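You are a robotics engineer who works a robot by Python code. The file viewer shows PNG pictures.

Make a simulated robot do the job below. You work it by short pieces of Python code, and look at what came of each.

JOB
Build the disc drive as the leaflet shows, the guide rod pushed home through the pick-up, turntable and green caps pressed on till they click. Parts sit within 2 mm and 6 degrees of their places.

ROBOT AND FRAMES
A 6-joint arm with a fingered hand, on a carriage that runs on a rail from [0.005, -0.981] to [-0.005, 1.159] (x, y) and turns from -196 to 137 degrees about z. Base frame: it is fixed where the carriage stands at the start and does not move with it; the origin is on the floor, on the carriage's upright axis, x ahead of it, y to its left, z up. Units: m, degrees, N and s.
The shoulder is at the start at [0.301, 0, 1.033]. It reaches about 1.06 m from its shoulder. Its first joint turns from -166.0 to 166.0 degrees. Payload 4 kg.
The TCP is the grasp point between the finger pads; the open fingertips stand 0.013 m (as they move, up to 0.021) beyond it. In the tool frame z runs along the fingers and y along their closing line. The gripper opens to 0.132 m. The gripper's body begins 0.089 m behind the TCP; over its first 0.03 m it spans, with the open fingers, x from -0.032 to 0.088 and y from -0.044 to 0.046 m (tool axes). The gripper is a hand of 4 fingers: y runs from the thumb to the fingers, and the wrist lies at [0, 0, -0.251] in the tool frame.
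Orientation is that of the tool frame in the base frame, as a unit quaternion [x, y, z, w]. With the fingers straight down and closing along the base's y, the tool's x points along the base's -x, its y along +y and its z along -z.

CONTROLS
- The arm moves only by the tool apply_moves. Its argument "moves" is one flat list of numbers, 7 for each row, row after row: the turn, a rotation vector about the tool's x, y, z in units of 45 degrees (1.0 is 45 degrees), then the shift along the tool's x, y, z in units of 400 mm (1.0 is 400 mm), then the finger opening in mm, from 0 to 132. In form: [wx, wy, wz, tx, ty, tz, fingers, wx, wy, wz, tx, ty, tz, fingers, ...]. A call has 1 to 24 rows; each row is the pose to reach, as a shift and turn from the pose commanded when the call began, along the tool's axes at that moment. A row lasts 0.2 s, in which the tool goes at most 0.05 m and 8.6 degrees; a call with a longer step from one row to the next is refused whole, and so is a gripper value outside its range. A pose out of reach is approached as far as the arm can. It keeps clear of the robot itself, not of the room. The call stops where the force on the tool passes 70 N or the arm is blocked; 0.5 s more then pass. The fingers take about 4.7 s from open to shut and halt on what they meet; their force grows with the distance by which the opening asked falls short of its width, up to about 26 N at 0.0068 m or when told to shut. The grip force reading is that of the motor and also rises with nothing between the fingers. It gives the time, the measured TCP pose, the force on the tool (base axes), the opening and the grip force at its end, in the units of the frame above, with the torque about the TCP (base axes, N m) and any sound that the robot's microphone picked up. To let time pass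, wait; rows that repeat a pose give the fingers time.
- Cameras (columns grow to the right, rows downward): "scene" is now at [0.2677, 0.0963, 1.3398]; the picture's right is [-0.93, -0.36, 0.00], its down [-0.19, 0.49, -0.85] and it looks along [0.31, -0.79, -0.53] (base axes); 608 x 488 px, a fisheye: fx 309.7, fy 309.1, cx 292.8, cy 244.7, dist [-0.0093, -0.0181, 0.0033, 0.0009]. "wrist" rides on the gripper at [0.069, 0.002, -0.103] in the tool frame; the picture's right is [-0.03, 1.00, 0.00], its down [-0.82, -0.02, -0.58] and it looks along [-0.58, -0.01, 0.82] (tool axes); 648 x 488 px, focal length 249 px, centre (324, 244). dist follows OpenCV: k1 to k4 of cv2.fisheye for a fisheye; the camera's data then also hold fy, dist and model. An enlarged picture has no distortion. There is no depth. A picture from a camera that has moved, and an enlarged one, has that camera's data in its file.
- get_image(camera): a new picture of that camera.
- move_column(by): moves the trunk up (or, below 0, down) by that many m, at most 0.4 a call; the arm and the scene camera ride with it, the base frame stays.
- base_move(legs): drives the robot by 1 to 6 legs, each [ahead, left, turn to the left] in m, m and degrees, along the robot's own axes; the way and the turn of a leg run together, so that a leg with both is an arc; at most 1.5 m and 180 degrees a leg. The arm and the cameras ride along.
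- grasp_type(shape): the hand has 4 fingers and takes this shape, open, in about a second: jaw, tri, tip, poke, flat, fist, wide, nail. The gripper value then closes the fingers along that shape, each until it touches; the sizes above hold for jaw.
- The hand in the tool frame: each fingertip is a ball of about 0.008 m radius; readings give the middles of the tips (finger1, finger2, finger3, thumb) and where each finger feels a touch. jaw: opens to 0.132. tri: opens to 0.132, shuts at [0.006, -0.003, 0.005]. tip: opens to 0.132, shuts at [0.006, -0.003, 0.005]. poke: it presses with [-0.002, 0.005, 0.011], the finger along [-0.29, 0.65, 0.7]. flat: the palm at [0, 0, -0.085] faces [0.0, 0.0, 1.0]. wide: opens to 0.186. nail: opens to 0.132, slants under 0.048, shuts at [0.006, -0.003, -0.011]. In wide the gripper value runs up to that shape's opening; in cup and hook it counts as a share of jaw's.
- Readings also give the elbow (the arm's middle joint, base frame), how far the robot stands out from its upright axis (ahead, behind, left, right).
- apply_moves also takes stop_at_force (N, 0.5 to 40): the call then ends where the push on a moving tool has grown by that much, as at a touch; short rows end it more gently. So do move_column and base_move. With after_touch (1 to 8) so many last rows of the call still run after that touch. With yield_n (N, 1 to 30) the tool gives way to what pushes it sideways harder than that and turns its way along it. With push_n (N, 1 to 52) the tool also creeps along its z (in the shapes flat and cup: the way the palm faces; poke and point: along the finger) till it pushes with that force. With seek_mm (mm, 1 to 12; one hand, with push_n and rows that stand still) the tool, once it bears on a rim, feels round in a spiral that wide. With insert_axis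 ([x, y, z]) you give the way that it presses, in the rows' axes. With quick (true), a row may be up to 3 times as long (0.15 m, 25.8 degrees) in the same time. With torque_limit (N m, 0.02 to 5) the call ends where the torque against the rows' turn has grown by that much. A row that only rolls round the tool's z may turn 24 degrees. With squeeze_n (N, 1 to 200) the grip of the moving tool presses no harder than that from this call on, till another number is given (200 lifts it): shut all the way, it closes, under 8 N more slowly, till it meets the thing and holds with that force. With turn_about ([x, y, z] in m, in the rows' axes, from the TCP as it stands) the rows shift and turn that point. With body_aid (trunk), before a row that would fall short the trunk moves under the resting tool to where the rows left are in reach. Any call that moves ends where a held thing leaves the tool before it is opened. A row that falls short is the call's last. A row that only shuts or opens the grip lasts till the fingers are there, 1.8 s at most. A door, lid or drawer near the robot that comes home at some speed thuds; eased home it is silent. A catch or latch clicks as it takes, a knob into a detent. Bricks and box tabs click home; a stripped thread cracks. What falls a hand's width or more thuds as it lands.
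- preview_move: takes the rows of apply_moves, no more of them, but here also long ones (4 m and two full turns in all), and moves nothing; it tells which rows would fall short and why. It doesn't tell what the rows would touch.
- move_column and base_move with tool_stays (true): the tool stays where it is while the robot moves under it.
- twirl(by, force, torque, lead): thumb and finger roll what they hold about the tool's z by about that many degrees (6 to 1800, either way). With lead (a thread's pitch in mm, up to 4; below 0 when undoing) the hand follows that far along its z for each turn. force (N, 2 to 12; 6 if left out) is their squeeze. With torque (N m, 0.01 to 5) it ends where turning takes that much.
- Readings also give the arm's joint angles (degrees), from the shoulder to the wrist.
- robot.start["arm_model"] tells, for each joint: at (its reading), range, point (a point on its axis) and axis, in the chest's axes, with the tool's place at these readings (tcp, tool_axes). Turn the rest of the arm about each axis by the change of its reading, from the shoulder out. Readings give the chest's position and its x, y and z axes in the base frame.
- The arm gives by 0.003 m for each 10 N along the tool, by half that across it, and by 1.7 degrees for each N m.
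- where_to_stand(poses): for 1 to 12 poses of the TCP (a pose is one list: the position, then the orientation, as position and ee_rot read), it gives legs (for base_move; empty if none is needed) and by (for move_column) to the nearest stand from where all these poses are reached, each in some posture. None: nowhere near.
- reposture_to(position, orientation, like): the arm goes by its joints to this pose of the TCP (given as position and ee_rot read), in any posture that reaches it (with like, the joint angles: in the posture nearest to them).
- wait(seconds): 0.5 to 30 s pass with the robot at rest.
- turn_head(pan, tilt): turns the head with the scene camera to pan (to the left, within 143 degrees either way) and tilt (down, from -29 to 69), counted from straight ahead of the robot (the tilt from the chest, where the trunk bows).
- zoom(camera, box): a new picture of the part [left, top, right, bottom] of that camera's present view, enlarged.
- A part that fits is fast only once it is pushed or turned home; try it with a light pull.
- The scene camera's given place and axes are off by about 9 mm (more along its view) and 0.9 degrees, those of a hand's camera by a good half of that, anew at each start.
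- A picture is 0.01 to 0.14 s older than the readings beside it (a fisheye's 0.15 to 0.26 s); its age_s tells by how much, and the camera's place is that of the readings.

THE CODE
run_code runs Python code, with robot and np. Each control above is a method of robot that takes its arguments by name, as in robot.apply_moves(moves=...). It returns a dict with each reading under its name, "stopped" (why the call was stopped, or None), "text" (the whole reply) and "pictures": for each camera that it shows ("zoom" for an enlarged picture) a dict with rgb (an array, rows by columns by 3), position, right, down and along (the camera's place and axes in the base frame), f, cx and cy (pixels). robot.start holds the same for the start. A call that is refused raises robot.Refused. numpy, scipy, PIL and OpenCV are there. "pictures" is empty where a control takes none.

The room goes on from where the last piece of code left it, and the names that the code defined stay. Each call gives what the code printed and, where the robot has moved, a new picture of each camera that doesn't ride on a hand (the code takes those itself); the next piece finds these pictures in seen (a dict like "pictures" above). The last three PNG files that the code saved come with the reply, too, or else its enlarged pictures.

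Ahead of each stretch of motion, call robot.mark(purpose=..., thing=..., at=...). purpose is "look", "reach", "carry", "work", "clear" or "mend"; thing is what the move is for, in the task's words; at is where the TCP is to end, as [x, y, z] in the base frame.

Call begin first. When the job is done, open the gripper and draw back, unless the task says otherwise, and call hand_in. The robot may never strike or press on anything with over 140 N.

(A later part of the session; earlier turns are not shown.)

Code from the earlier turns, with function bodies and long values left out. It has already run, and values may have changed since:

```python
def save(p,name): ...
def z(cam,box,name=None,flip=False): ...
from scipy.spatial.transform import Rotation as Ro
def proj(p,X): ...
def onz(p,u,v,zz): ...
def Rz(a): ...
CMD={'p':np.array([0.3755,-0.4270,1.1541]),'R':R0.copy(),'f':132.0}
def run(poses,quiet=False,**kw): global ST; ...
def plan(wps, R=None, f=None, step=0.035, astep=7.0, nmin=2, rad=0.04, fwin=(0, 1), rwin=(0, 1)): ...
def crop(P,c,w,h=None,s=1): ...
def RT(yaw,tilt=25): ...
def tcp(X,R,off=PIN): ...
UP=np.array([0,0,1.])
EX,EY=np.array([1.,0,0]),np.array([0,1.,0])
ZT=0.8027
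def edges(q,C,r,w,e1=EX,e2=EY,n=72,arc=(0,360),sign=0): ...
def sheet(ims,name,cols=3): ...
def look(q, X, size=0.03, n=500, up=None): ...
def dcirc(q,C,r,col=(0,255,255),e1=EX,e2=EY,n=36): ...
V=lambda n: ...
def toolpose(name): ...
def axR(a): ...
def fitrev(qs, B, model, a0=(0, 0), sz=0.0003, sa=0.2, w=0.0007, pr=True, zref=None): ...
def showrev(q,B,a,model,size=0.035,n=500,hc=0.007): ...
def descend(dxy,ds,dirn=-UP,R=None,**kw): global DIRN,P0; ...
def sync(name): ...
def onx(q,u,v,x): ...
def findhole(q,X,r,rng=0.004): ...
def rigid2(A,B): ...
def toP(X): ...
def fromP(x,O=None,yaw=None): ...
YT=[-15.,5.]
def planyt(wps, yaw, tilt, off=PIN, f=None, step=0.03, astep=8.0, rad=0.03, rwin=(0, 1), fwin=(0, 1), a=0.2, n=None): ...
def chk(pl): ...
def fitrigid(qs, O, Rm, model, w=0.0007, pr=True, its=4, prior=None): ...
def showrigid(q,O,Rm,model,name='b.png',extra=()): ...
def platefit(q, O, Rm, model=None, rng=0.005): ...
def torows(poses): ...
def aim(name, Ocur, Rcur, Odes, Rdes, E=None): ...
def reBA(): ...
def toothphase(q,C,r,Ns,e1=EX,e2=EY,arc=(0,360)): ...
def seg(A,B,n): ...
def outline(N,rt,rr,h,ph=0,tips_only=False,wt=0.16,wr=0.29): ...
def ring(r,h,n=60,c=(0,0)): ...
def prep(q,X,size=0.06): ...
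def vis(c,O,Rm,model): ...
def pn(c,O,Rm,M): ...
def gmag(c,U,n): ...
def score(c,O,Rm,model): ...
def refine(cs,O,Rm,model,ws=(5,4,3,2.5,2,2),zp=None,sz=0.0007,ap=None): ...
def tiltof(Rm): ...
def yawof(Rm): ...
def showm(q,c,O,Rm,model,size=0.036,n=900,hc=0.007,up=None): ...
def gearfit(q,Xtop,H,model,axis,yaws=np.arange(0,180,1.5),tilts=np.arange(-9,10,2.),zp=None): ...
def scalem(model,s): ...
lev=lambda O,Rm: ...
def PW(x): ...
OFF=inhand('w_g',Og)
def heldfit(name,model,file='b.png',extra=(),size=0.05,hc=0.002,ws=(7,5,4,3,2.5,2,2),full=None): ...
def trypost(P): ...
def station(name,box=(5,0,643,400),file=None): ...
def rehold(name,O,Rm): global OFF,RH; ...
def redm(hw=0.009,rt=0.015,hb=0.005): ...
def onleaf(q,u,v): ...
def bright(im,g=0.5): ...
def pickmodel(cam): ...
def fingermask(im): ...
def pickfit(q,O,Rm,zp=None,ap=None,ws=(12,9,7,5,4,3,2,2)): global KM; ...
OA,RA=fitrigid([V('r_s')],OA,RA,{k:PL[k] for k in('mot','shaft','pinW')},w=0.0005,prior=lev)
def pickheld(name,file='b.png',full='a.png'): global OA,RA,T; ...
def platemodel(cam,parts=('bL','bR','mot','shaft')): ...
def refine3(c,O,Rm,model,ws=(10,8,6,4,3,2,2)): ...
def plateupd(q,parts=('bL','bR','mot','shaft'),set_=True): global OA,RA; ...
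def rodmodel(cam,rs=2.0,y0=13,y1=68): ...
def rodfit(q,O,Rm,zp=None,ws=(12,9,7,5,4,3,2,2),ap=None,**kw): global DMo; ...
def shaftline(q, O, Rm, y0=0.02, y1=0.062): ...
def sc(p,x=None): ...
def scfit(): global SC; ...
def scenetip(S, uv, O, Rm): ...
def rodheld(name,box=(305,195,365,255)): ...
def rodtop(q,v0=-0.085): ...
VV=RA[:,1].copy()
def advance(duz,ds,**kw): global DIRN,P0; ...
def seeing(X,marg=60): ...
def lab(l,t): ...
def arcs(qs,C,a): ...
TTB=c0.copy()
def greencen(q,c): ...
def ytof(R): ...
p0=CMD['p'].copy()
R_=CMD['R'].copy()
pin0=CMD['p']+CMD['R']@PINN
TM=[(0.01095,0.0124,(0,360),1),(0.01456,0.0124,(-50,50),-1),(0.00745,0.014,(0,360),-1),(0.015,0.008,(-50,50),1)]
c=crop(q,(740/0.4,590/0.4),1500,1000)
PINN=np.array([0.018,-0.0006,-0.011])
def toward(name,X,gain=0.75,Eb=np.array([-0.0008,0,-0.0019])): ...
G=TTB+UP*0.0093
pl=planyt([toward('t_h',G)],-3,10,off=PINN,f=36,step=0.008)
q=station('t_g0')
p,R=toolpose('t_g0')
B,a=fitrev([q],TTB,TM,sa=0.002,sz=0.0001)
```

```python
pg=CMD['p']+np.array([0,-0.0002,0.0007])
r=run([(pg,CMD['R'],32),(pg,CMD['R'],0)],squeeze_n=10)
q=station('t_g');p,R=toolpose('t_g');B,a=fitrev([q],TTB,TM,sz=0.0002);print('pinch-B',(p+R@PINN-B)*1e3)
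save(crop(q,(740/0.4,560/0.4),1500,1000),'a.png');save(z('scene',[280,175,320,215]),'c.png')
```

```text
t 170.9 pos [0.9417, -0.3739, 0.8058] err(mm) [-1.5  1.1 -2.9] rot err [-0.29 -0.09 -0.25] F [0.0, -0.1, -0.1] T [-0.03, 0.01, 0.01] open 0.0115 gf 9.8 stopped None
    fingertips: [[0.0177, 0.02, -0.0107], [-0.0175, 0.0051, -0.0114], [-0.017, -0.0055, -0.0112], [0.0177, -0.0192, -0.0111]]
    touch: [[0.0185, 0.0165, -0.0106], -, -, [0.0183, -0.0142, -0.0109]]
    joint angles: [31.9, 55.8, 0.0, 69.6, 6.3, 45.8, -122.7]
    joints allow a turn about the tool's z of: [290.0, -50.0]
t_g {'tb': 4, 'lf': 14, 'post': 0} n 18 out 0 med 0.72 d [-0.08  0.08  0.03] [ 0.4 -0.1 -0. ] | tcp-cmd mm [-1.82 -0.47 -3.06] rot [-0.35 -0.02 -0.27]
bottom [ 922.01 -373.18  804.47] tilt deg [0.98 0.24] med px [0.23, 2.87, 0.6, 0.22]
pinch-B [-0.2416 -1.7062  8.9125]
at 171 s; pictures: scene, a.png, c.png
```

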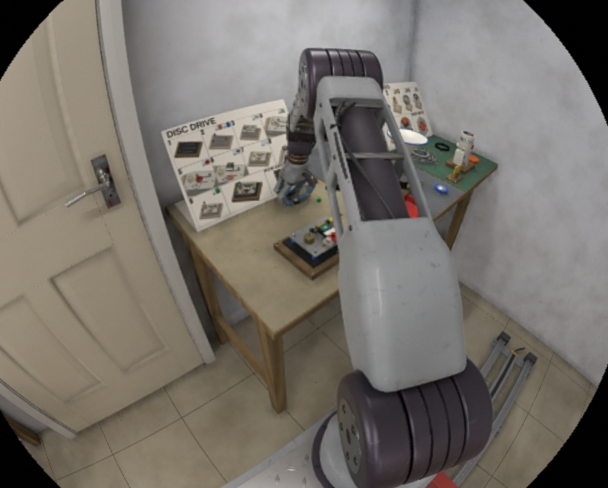

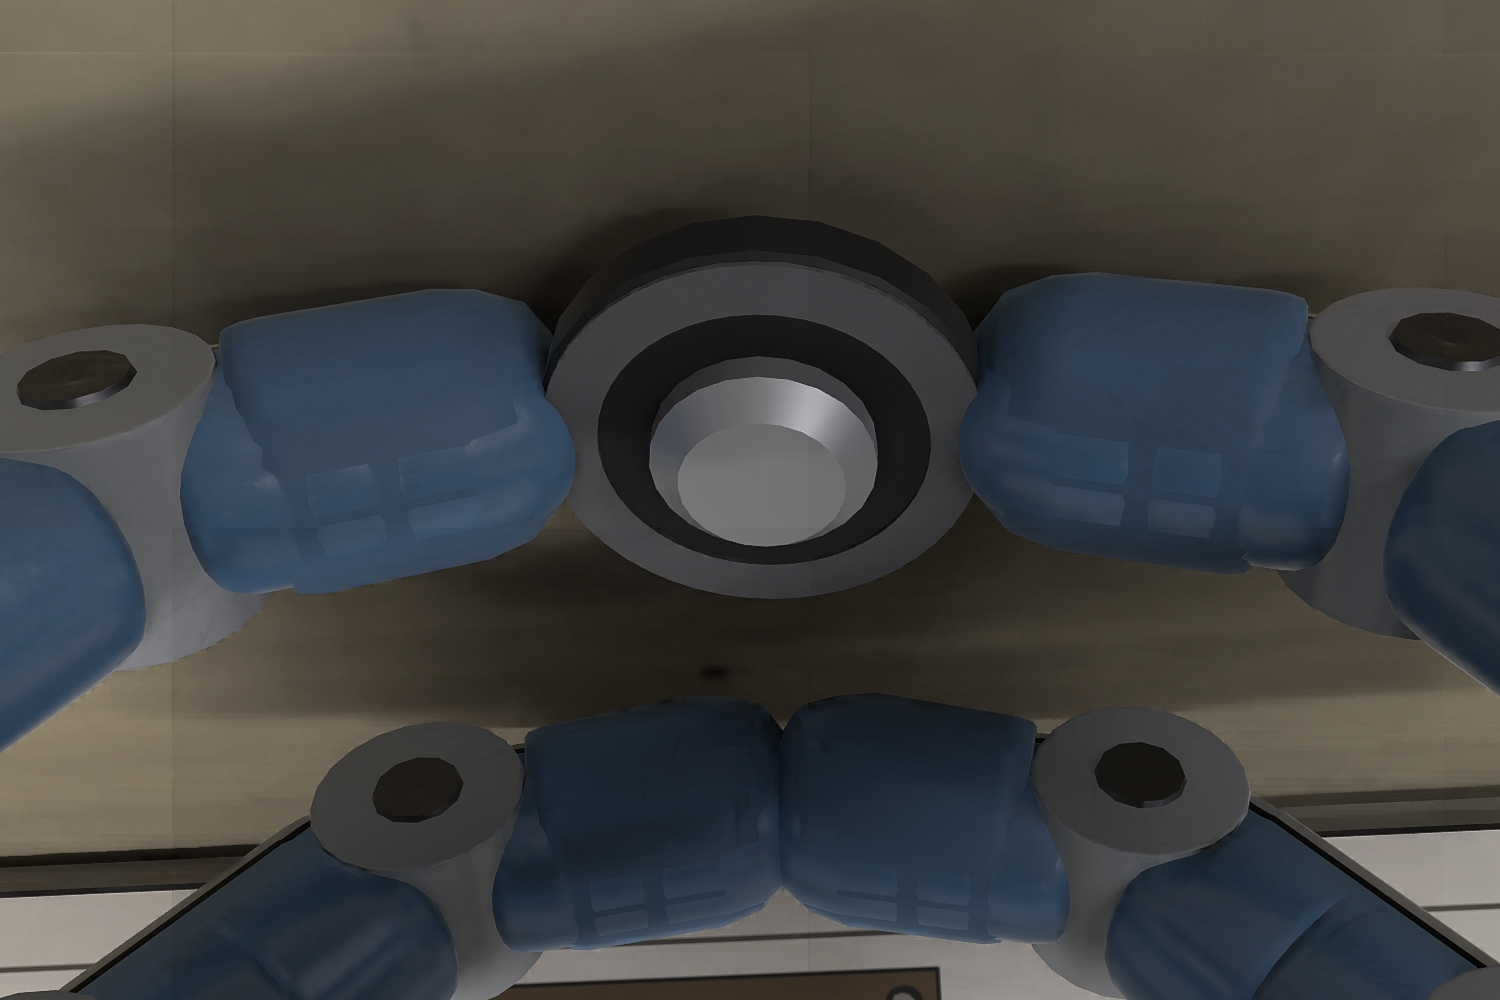

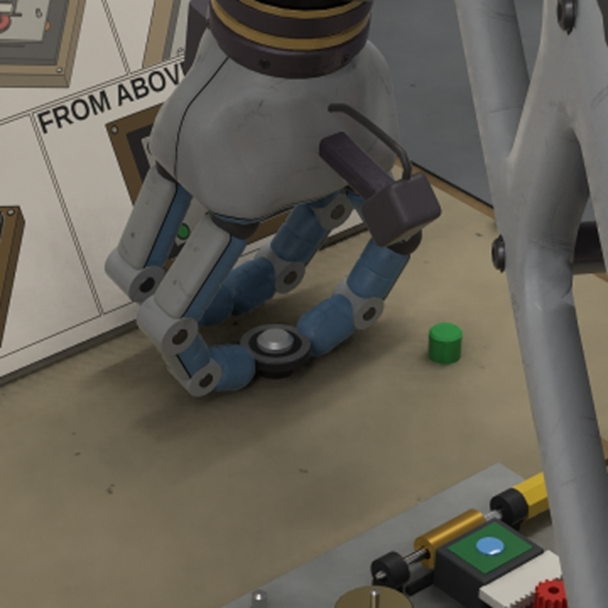

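```python
q0=V('t_g0');B0=np.array([0.92167,-0.37392,ZT])
TM=[]
for rr,h,arc,sg in [(0.01095,0.0124,(0,360),1),(0.00745,0.014,(-70,70),-1),(0.00745,0.014,(90,140),-1),(0.00745,0.014,(220,270),-1),(0.00546,0.016,(-60,60),0),(0.015,0.008,(-55,55),1),(0.015,0.012,(-55,55),-1),(0.0075,0.012,(-50,50),-1),(0.0147,0.0124,(130,230),0)]:
    e=edges(q0,B0+UP*h,rr,0.0004,EX,EY,n=40,arc=arcs([q0],B0,arc)[0],sign=sg);d=np.array([np.linalg.norm(onz(q0,*x,ZT+h)-B0-UP*h) for x in e]);print(rr,h,np.median(d).round(5),d.std().round(5))
    TM.append((float(np.median(d)),h,arc,sg))
fitrev([q0],B0,TM,sz=0.0002,w=0.0005);fitrev([V('t_h')],B0,TM,sz=0.0002,w=0.0005)
B,a=fitrev([q],B,TM,a0=a,sz=0.0002,w=0.0004,zref=ZT+0.0001)
rehold('t_g',B,axR(a));print(OFF)
save(showrev(q,B,a,TM,0.045,900),'a.png')
```

```text
0.01095 0.0124 0.01095 3e-05
0.00745 0.014 0.00745 6e-05
0.00745 0.014 0.00739 2e-05
0.00745 0.014 0.00739 2e-05
0.00546 0.016 0.00542 7e-05
0.015 0.008 0.01502 9e-05
0.015 0.012 0.01523 0.00013
0.0075 0.012 0.00746 2e-05
0.0147 0.0124 0.0145 2e-05
bottom [ 921.64 -373.92  804.06] tilt deg [-0.04  0.  ] med px [0.16, 0.32, 0.23, 0.16, 0.32, 0.5, 0.68, 0.32, 0.14]
bottom [ 921.68 -373.93  804.01] tilt deg [-0.09  0.04] med px [0.24, 0.29, 0.26, 0.25, 0.28, 0.47, 0.57, 0.26, 0.18]
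bottom [ 921.94 -373.16  804.56] tilt deg [1.05 0.3 ] med px [0.23, 0.4, 0.25, 0.24, 0.38, 0.41, 0.61, 0.44, 0.24]
[ 0.0195  0.0012 -0.0023]
at 171 s; pictures: a.png
```

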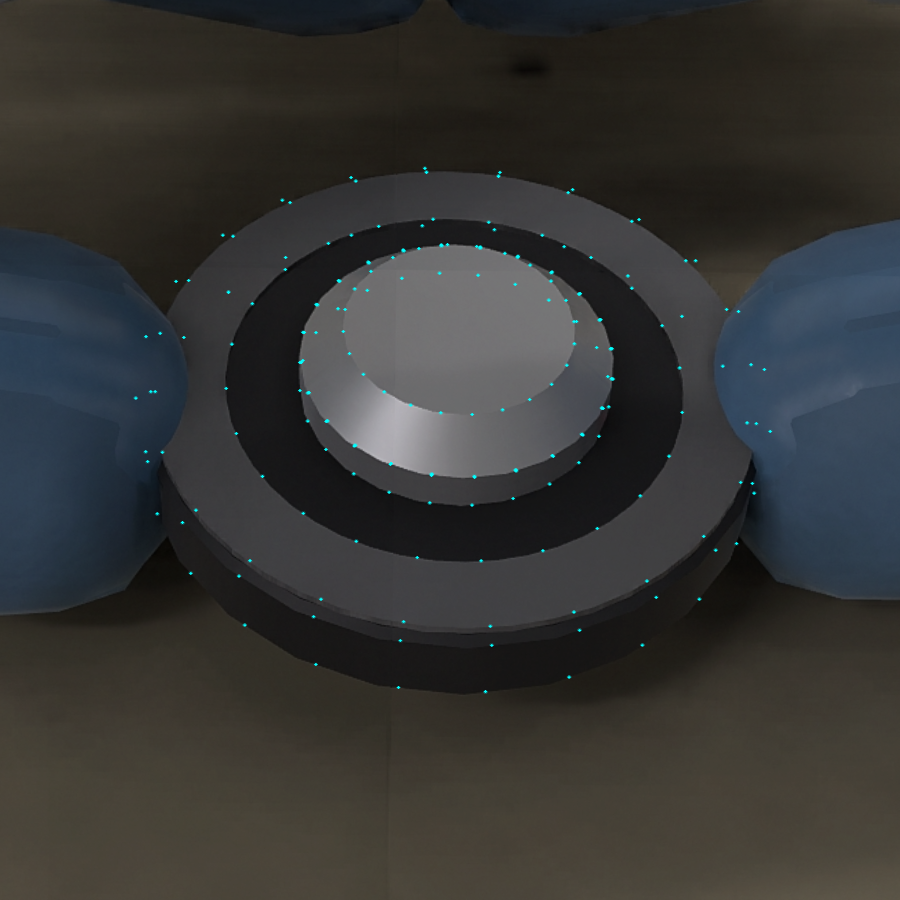

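```python
def levelR(name,a,yawadd=0):
    ax=axR(a)[:,2];rv=np.cross(ax,UP);return Rz(yawadd)@Ro.from_rotvec(rv).as_matrix()
T=PW([0,-0.0153,0.025])
dR=levelR('t_g',a,-17);Rc=dR@CMD['R']
E0=np.array([-0.0008,0,-0.0018])
def bcmd(Bdes,Rc): return np.array(Bdes)-Rc@OFF-E0
pl=plan([CMD['p']+UP*0.05+np.array([-0.004,0,0]),bcmd([0.80,-0.30,0.90],Rc),bcmd(T+UP*0.019,Rc)],R=Rc,step=0.025,rwin=(0.1,0.9))
chk(pl)
robot.mark(purpose='carry',thing='turntable',at=bcmd(T-UP*0.008,Rc).tolist())
r=run(pl)
q=station('t_p',file='a.png');p,R=toolpose('t_p')
B,a=fitrev([q],p+R@OFF,TM,sz=0.0002,w=0.0005);print('pred',(p+R@OFF)*1e3)
c,M,O_,R_=plateupd(q,parts=('mot','shaft'),set_=False)
save(showm(q,c,O_,R_,M,0.09,1000,0.01),'b.png')
save(crop(z('scene',[285,200,350,265]),(304,304),608,608,2),'c.png')
```

```text
rows 15 max step mm 24.478268680721314 deg 1.8927594370094527
q end [  30.8   22.8    0.   118.3    1.9   28.6 -102.5    0. ] max dq [0.3 3.8 0.  5.8 0.7 2.5 2.6 0. ] min [  30.8   22.8    0.    68.8    1.9   28.6 -123.1    0. ] max [  32.1   55.7    0.   118.3    6.6   48.8 -102.5    0. ]
every row is in reach
fingertips at the last pose, as now bent (base frame): [[0.732, -0.231, 0.898], [0.76, -0.257, 0.905], [0.756, -0.267, 0.905], [0.718, -0.268, 0.899]]
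t 174.2 pos [0.7429, -0.2581, 0.8918] err(mm) [-1.6  0.9 -2.4] rot err [ 0.14 -0.1   0.26] F [-0.1, 0.9, 0.6] T [0.01, 0.01, 0.01] open 0.0107 gf 9.9 stopped None
    fingertips: [[0.0177, 0.02, -0.0107], [-0.0175, 0.0051, -0.0114], [-0.017, -0.0055, -0.0112], [0.0183, -0.0191, -0.0097]]
    touch: [[0.0193, 0.0156, -0.0113], -, -, [0.0179, -0.014, -0.0097]]
    joint angles: [30.9, 22.8, 0.0, 118.6, 2.4, 28.3, -103.3]
    joints allow a turn about the tool's z of: [270.0, -70.0]
t_p {'tb': 17, 'lf': 49, 'post': 2} n 67 out 0 med 0.22 d [-0.    0.09  0.01] [-0.1  0.6 -0.3] | tcp-cmd mm [-1.81  0.4  -1.95] rot [ 0.11 -0.01  0.29]
bottom [ 724.65 -250.87  890.78] tilt deg [0.37 0.02] med px [0.19, 0.32, 0.36, 0.3, 0.32, 0.74, 0.55, 0.46, 0.26]
pred [ 724.6776 -250.9375  890.986 ]
plate [ 725.45 -235.16  847.13] -0.18 med 0.28 n 76
at 174 s; pictures: scene, a.png, b.png, c.png
```

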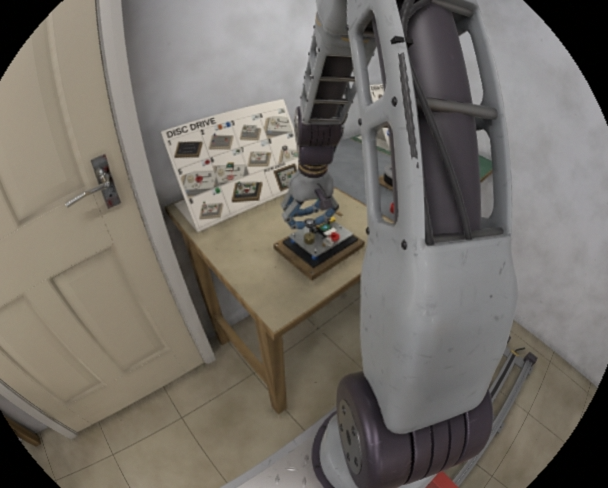

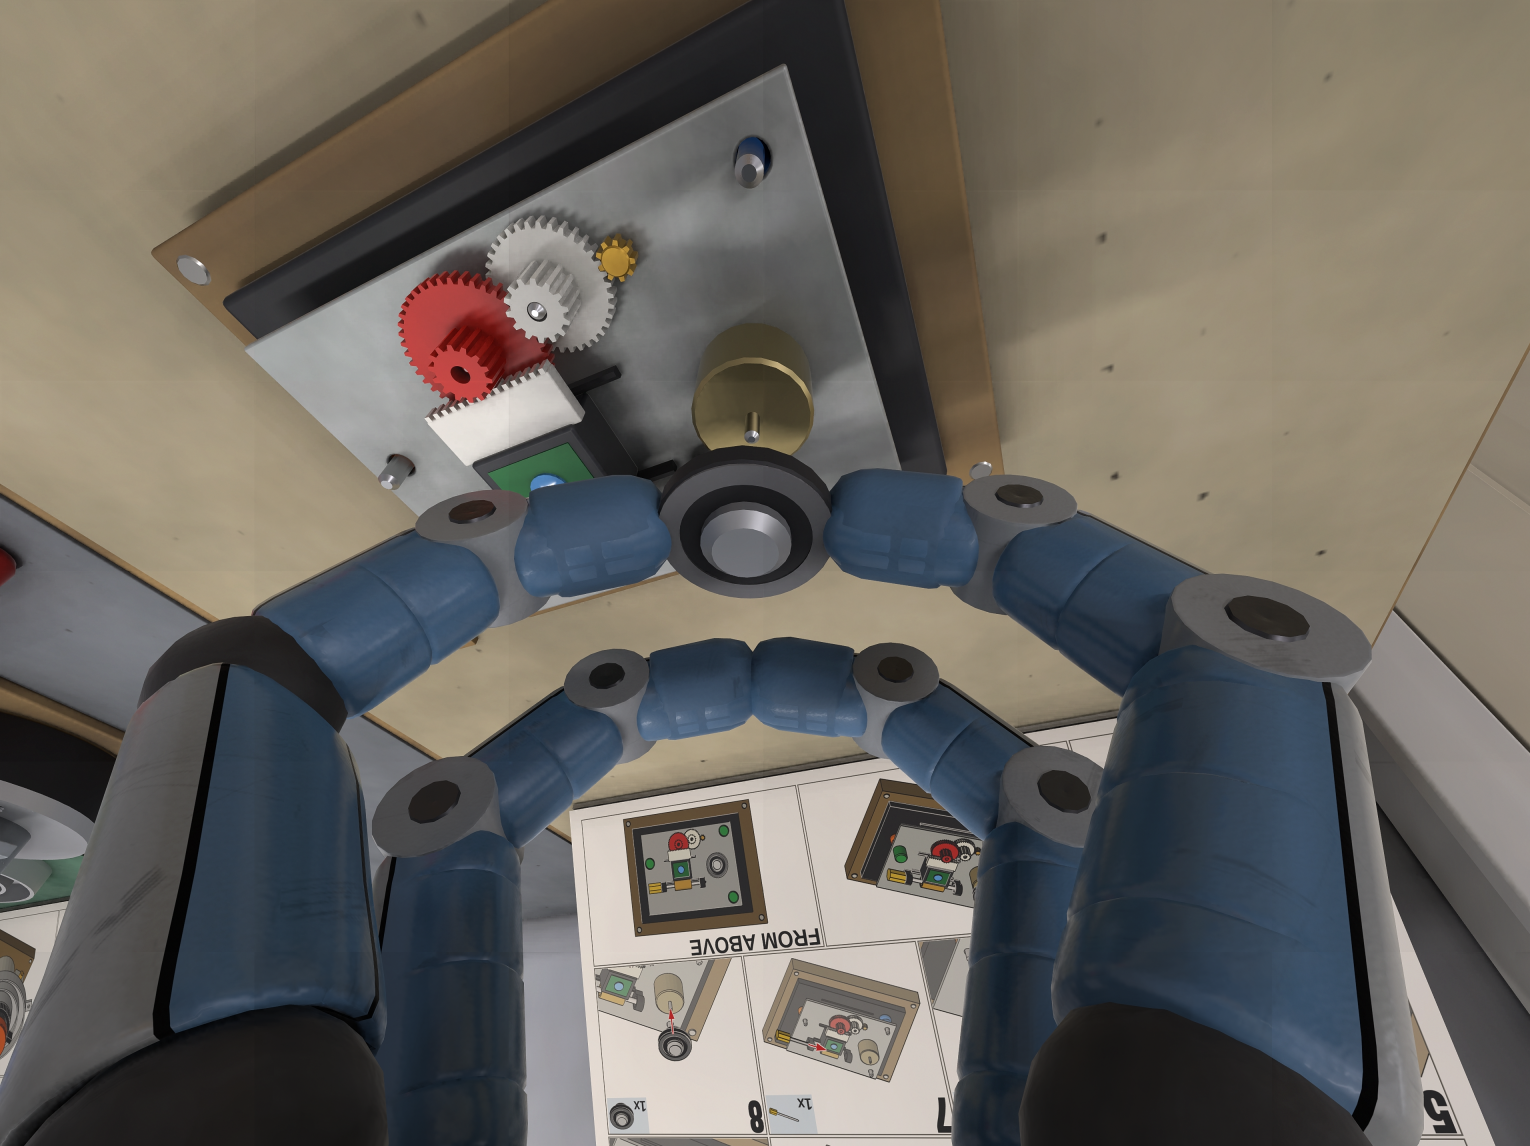

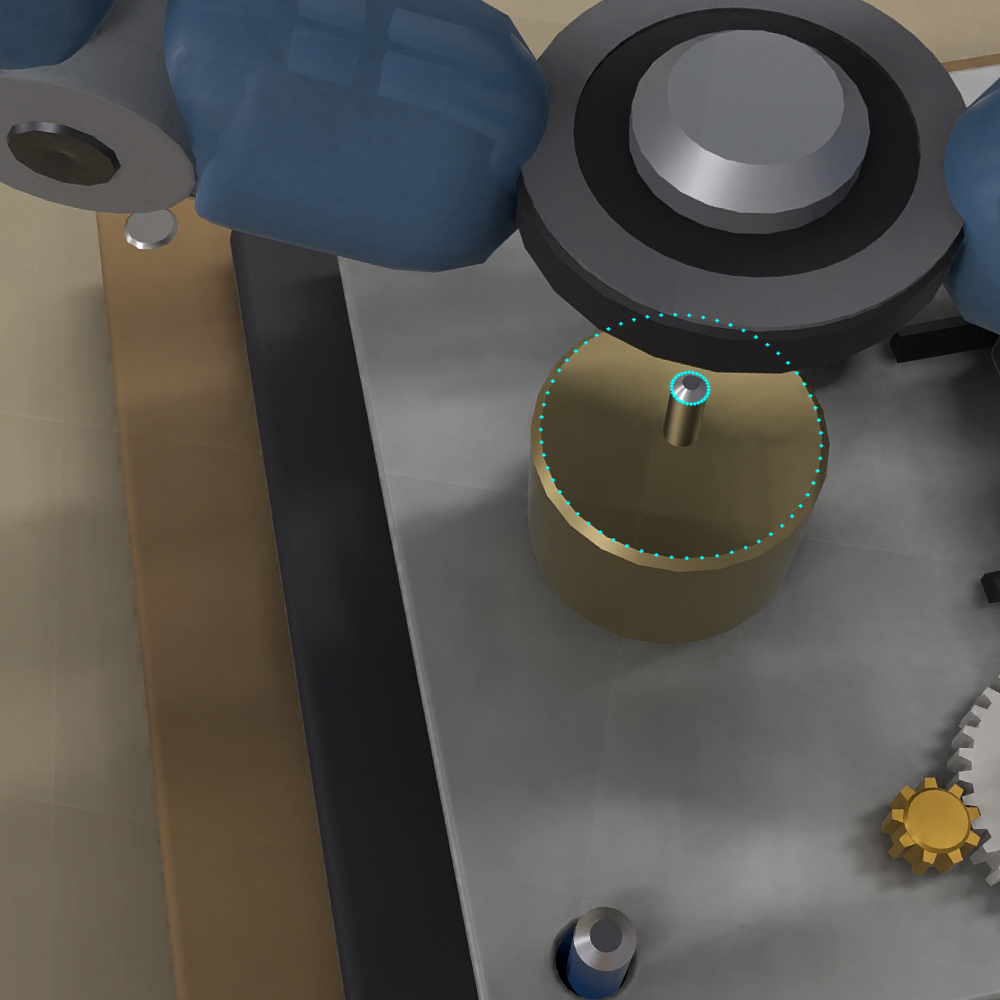

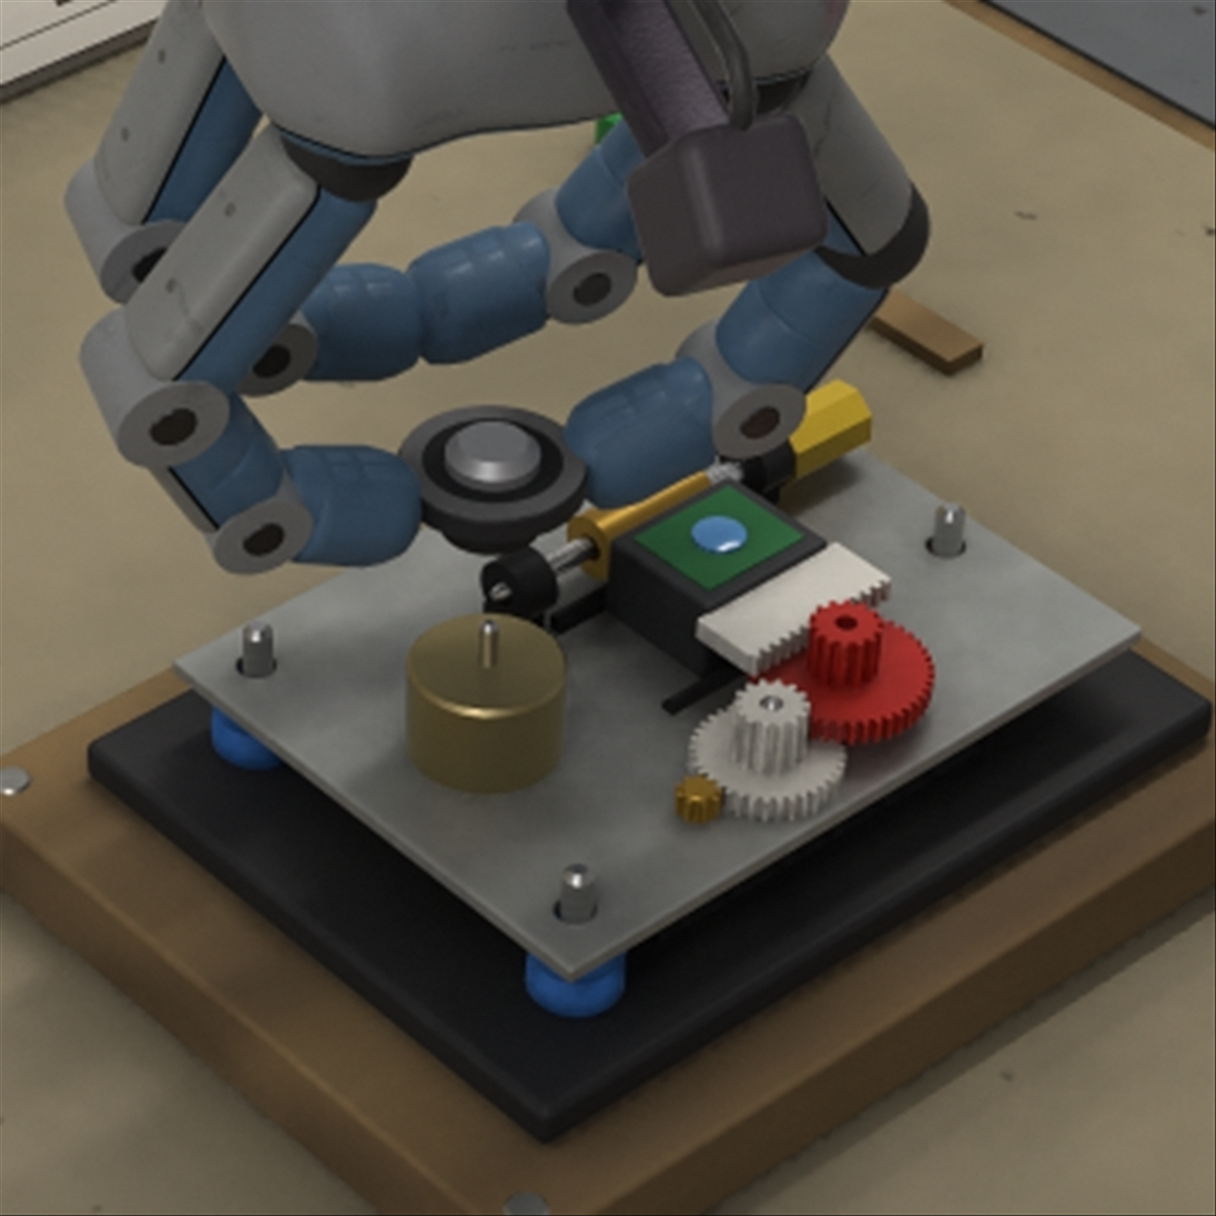

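```python
Msh=[m[0] for m in M][-1];print(Msh[:,:3].mean(0))
T=O_+R_@np.r_[Msh[:,:2].mean(0),0.025];print(T);OA=O_+(R_-RA)@np.array([0,-0.016,0])
rehold('t_p',B,axR(a))
d=(T-B)*1e3
r=descend(d[:2]*0.7,[4,6,5,2.2])
q=station('t_p2');p,R=toolpose('t_p2')
B,a=fitrev([q],p+R@OFF,TM,sz=0.0002,w=0.0005);print('to target',(B-T)*1e3)
save(crop(z('scene',[285,200,350,265]),(304,304),608,608,2),'c.png')
```

```text
[-0.     -0.016   0.0242]
[ 0.7254 -0.2512  0.8721]
t 175.4 pos [0.7435, -0.2567, 0.873] err(mm) [-1.5  2.5 -4. ] rot err [0.29 0.1  0.27] F [0.4, 0.4, -0.5] T [0.01, -0.02, 0.01] open 0.0103 gf 9.9 stopped None
    fingertips: [[0.0177, 0.0221, -0.0104], [-0.0175, 0.0051, -0.0114], [-0.017, -0.0055, -0.0112], [0.0183, -0.0191, -0.0097]]
    touch: [[0.0186, 0.0154, -0.009], -, -, [0.0181, -0.0131, -0.0096]]
    joint angles: [30.8, 24.8, 0.0, 119.2, 2.6, 25.9, -103.4]
    joints allow a turn about the tool's z of: [270.0, -70.0]
t_p2 {'tb': 18, 'lf': 49, 'post': 2} n 68 out 0 med 0.24 d [-0.03 -0.04  0.1 ] [ 0.4 -0.5  0.9] | tcp-cmd mm [-1.67  1.06 -3.52] rot [0.19 0.11 0.29]
bottom [ 725.41 -250.4   871.73] tilt deg [-0.83  0.25] med px [0.27, 0.33, 0.3, 0.36, 0.35, 0.96, 0.9, 0.48, 0.27]
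to target [ 0.0096  0.7619 -0.4039]
at 175 s; pictures: scene, c.png
```

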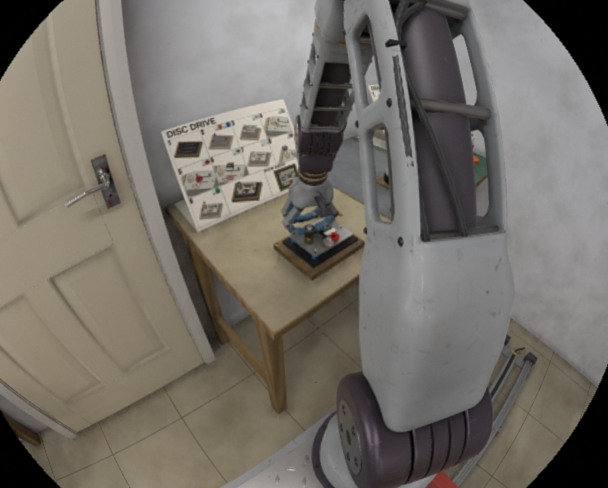

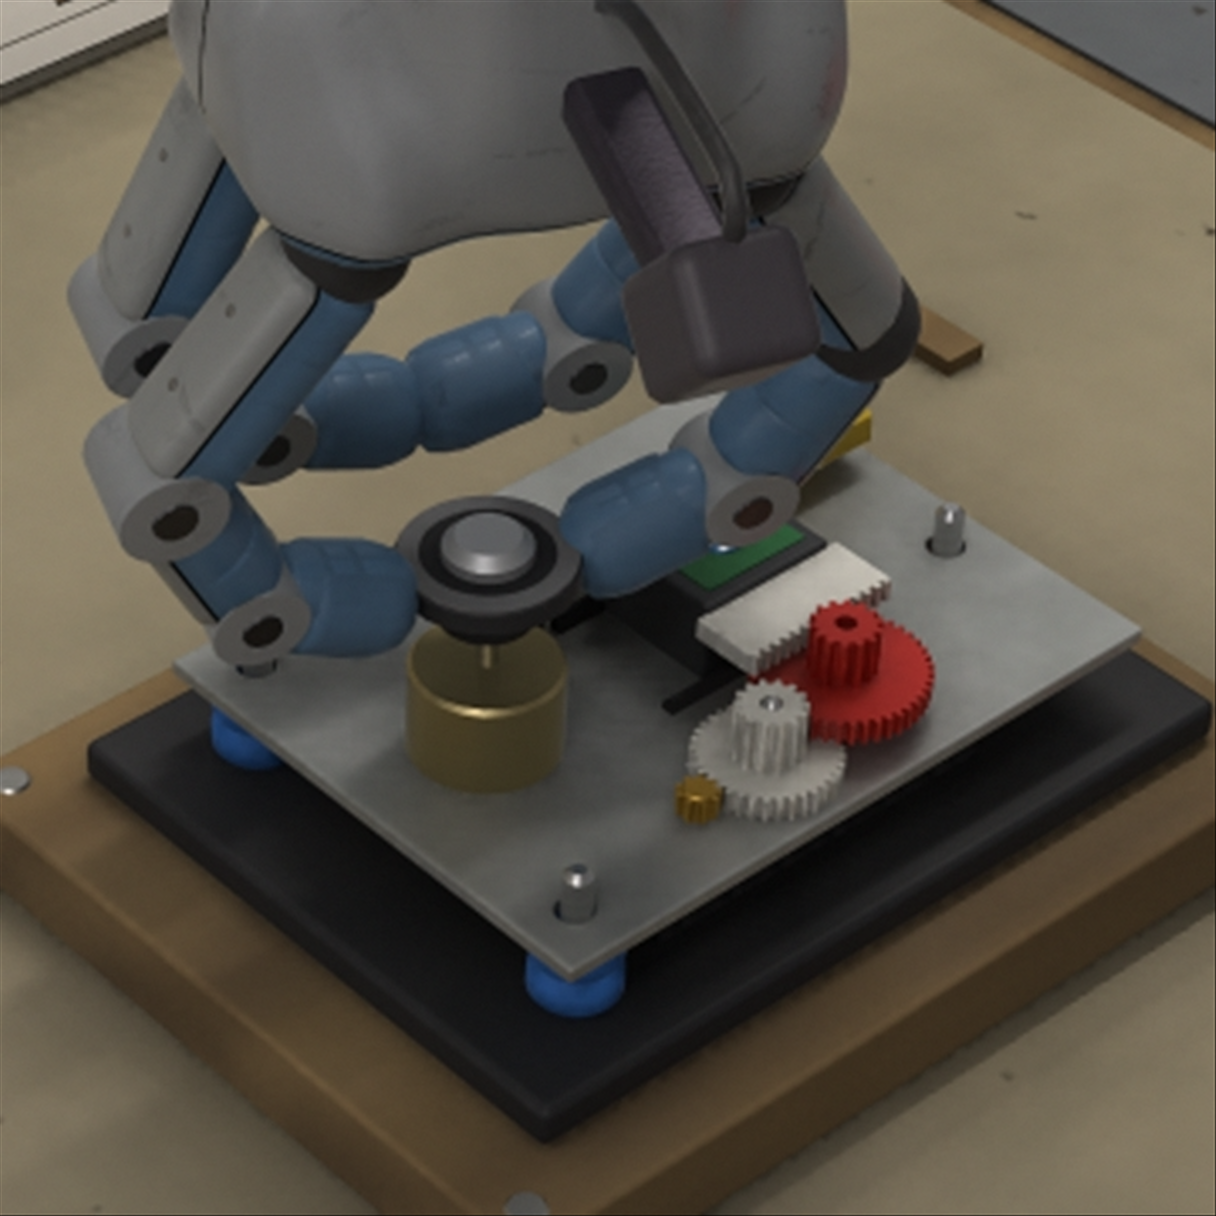

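```python
rehold('t_p2',B,axR(a));E0=np.array([-0.0012,0.0005,-0.0024])
r=descend([0,-0.55],[0.5,1,1.5,1.5,1.5,1.5,1,1,1,1],stop_at_force=4)
q=station('t_s');sync('t_s');p,R=toolpose('t_s')
B,a=fitrev([q],p+R@OFF,TM,sz=0.0004,w=0.0006);print('to target',(B-T)*1e3,'pred',(p+R@OFF-T)*1e3)
save(crop(z('scene',[285,200,350,265]),(304,304),608,608,2),'c.png')
```

```text
t 178.2 pos [0.7436, -0.2587, 0.8655] err(mm) [0. 0. 0.] rot err [0.29 0.1  0.27] F [0.4, -0.3, 1.8] T [0.05, 0.05, 0.01] open 0.0102 gf 10.2 stopped stopped in row 10: the force on the tool changed by as much as was asked; the commanded pose now lies on the row's line, as far along as the tool got
    fingertips: [[0.0177, 0.0221, -0.0104], [-0.0175, 0.0051, -0.0114], [-0.017, -0.0055, -0.0112], [0.0184, -0.0181, -0.0112]]
    touch: [[0.0192, 0.0155, -0.0101], -, -, [0.0177, -0.0137, -0.0106]]
    joint angles: [30.9, 25.7, 0.0, 119.3, 2.8, 24.9, -103.7]
    joints allow a turn about the tool's z of: [270.0, -70.0]
    heard: snap
    stopped in row 10: the force on the tool changed by as much as was asked; the commanded pose now lies on the row's line, as far along as the tool got
t_s {'tb': 16, 'lf': 46, 'post': 1} n 62 out 0 med 0.18 d [-0.02  0.01  0.05] [ 0.5  0.3 -0.1] | tcp-cmd mm [-1.75  0.57 -2.43] rot [0.22 0.11 0.3 ]
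bottom [ 725.39 -251.28  864.29] tilt deg [-0.12  0.05] med px [0.2, 0.39, 0.28, 0.27, 0.38, 1.92, 0.76, 0.36, 0.16]
to target [-0.0136 -0.1116 -7.8369] pred [-0.0709 -0.2786 -8.3793]
at 178 s; pictures: scene, c.png
```

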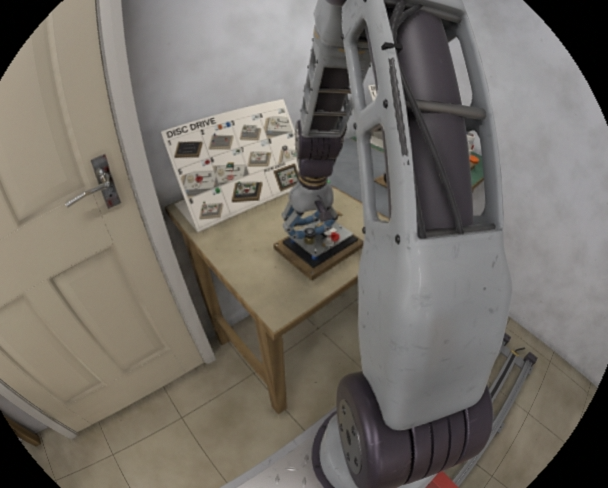

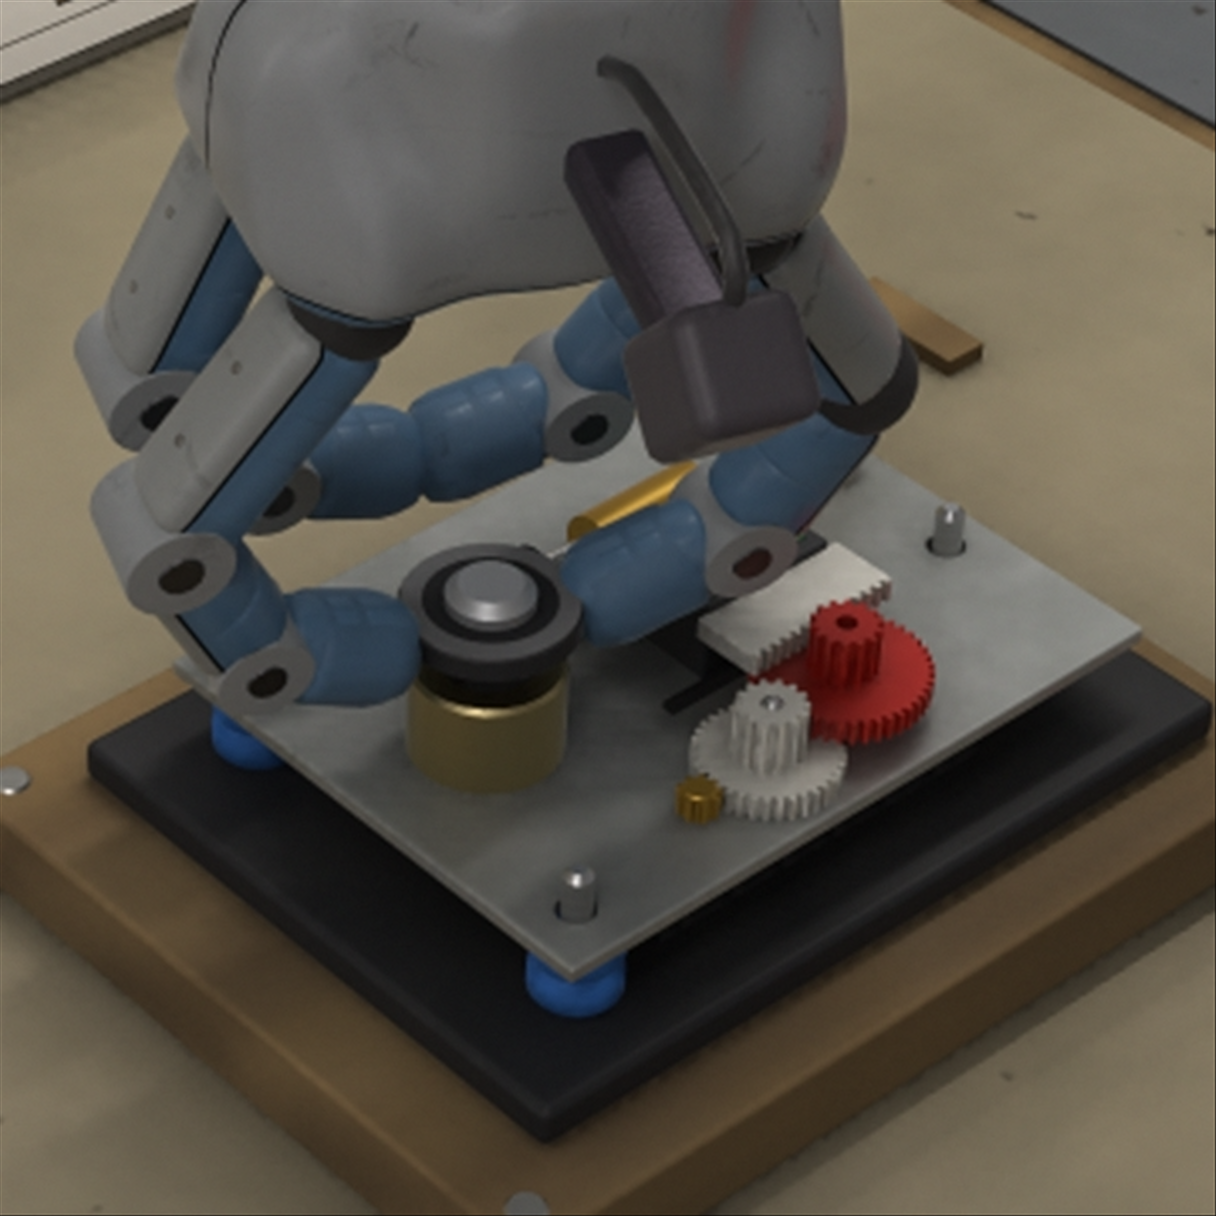

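```python
Bs=B.copy();S0=z('scene',[285,200,350,265])
robot.mark(purpose='work',thing='turntable',at=(CMD['p']+UP*0.0018).tolist())
r=descend([0,0],[-0.6,-0.6,-0.6,0,0])
q2=station('t_u');p,R=toolpose('t_u')
B,a=fitrev([q2],p+R@OFF,TM,sz=0.0004,w=0.0006);print('rise',(B-Bs)*1e3)
X=PW([-0.04,0.003,0]);X2=PW([0,-0.016,0.012])
sheet([look(q,X,0.03,600,UP)['rgb'],look(q2,X,0.03,600,UP)['rgb'],look(q,X2,0.04,600,UP)['rgb'],look(q2,X2,0.04,600,UP)['rgb']],'a.png',2)
S1=z('scene',[285,200,350,265]);sheet([crop(s_,(260,390),260,300,3)['rgb'] for s_ in (S0,S1)],'c.png',2)
```

```text
t 179.2 pos [0.7432, -0.2594, 0.865] err(mm) [-1.8  0.4 -4.7] rot err [0.29 0.1  0.27] F [-2.0, -3.0, 1.6] T [0.02, 0.0, 0.07] open 0.01 gf 9.7 stopped None
    mean force: [-0.83, -3.16, -0.32]
    fingertips: [[0.0182, 0.0212, -0.0101], [-0.0175, 0.0051, -0.0114], [-0.017, -0.0055, -0.0112], [0.0173, -0.0191, -0.0095]]
    touch: [[0.0191, 0.0157, -0.0097], -, -, [0.0179, -0.0137, -0.0095]]
    joint angles: [30.8, 25.6, 0.0, 119.4, 2.8, 24.9, -103.7]
    joints allow a turn about the tool's z of: [270.0, -70.0]
t_u {'tb': 18, 'lf': 47, 'post': 1} n 65 out 0 med 0.19 d [ 0.01 -0.03 -0.01] [ 0.4 -1.2 -0.3] | tcp-cmd mm [-1.41  1.39 -3.62] rot [0.2  0.07 0.38]
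bottom [ 725.45 -251.17  864.3 ] tilt deg [-0.13  0.08] med px [0.22, 0.47, 0.26, 0.27, 0.2, 1.76, 0.78, 0.38, 0.18]
rise [0.0593 0.1058 0.0055]
at 179 s; pictures: scene, a.png, c.png
```

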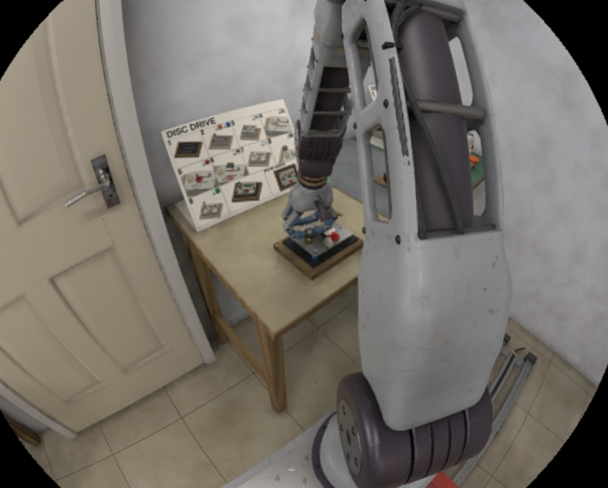

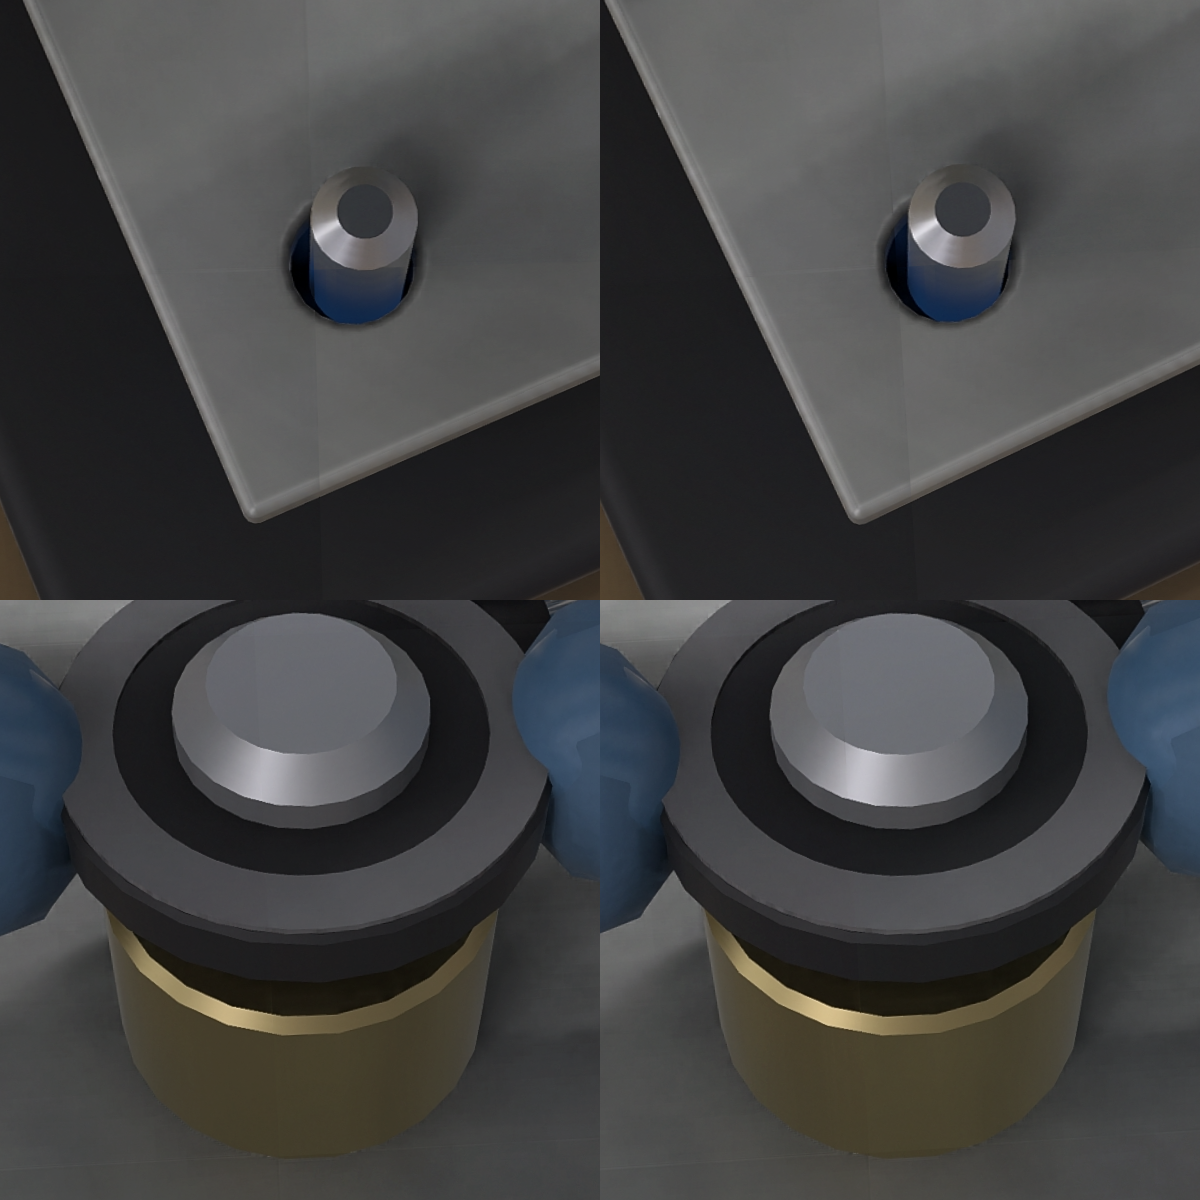

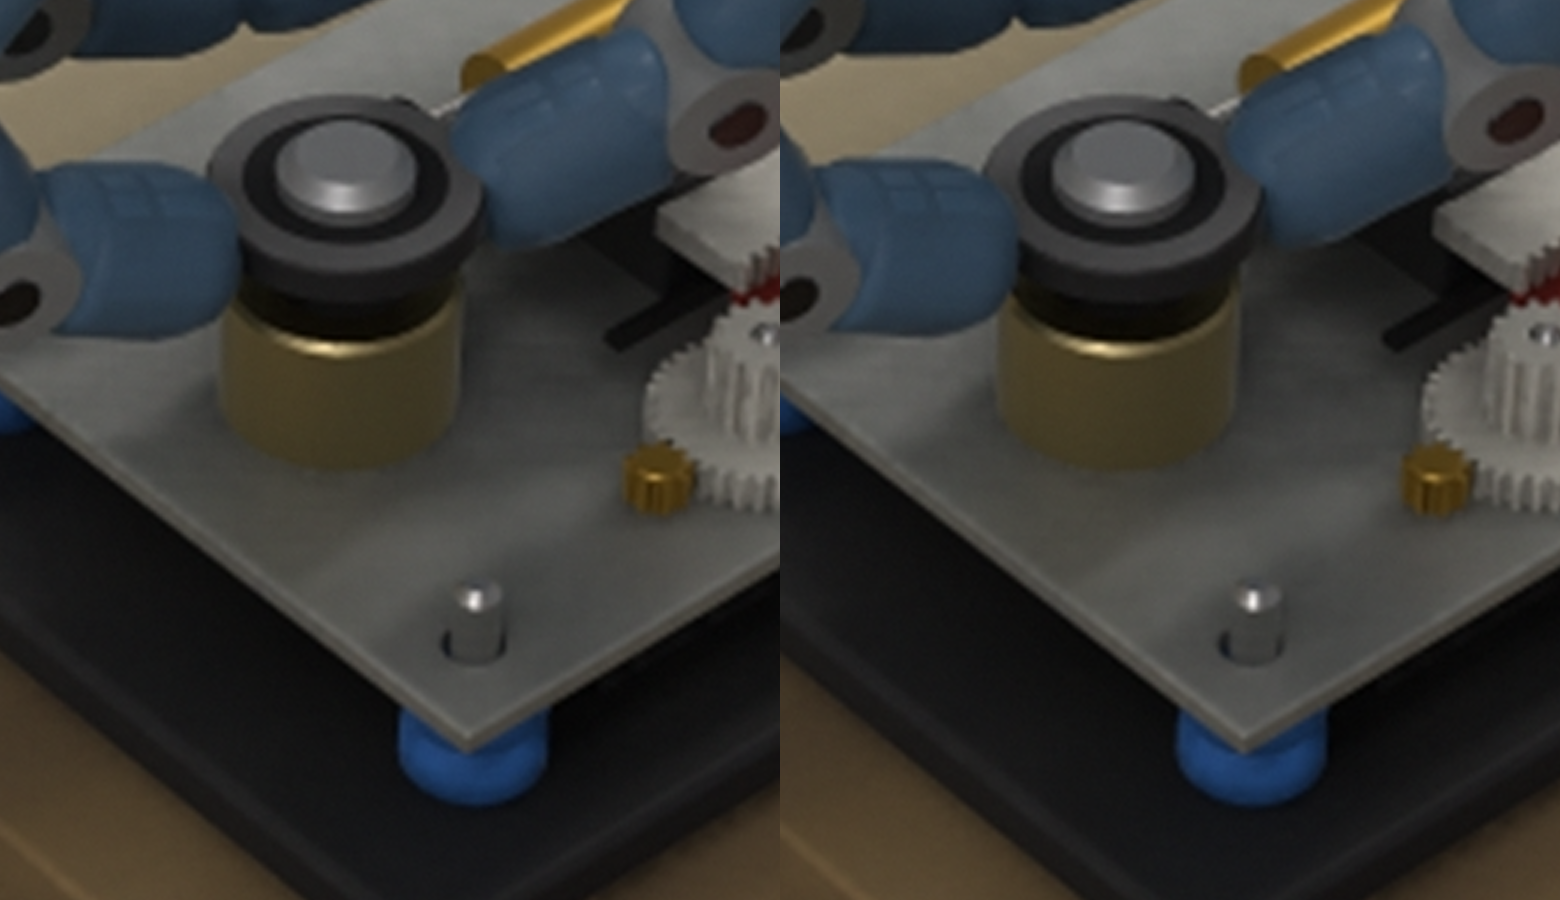

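```python
r=descend([-0.15,-0.7],[-0.5,-0.5,-0.5,0,0])
q2=station('t_u2');p,R=toolpose('t_u2')
B,a=fitrev([q2],p+R@OFF,TM,sz=0.0004,w=0.0006);print('rise',(B-Bs)*1e3)
sheet([look(q,X,0.03,600,UP)['rgb'],look(q2,X,0.03,600,UP)['rgb'],look(q,X2,0.04,600,UP)['rgb'],look(q2,X2,0.04,600,UP)['rgb']],'a.png',2)
S1=z('scene',[285,200,350,265]);sheet([crop(s_,(260,390),260,300,3)['rgb'] for s_ in (S0,S1)],'c.png',2)
```

```text
t 180.3 pos [0.7438, -0.2582, 0.8665] err(mm) [-1.1  2.3 -4.7] rot err [0.16 0.01 0.26] F [0.1, -0.7, -3.1] T [0.03, -0.03, 0.0] open 0.0099 gf 9.7 stopped None
    mean force: [0.02, -0.79, -1.09]
    fingertips: [[0.0182, 0.0212, -0.0101], [-0.0175, 0.0051, -0.0114], [-0.017, -0.0055, -0.0112], [0.0173, -0.0191, -0.0095]]
    touch: [[0.0194, 0.0165, -0.0101], -, -, [0.0181, -0.0134, -0.0098]]
    joint angles: [30.9, 25.5, 0.0, 119.4, 2.8, 25.0, -103.7]
    joints allow a turn about the tool's z of: [270.0, -70.0]
t_u2 {'tb': 19, 'lf': 47, 'post': 1} n 65 out 0 med 0.18 d [ 0.02  0.05 -0.03] [ 0.5 -0.3 -0.4] | tcp-cmd mm [-1.3   1.76 -4.07] rot [0.18 0.01 0.31]
bottom [ 725.53 -251.25  864.8 ] tilt deg [0.19 0.66] med px [0.18, 0.56, 0.37, 0.43, 0.38, 1.93, 0.82, 0.4, 0.25]
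rise [0.1438 0.0261 0.5027]
at 180 s; pictures: scene, a.png, c.png
```

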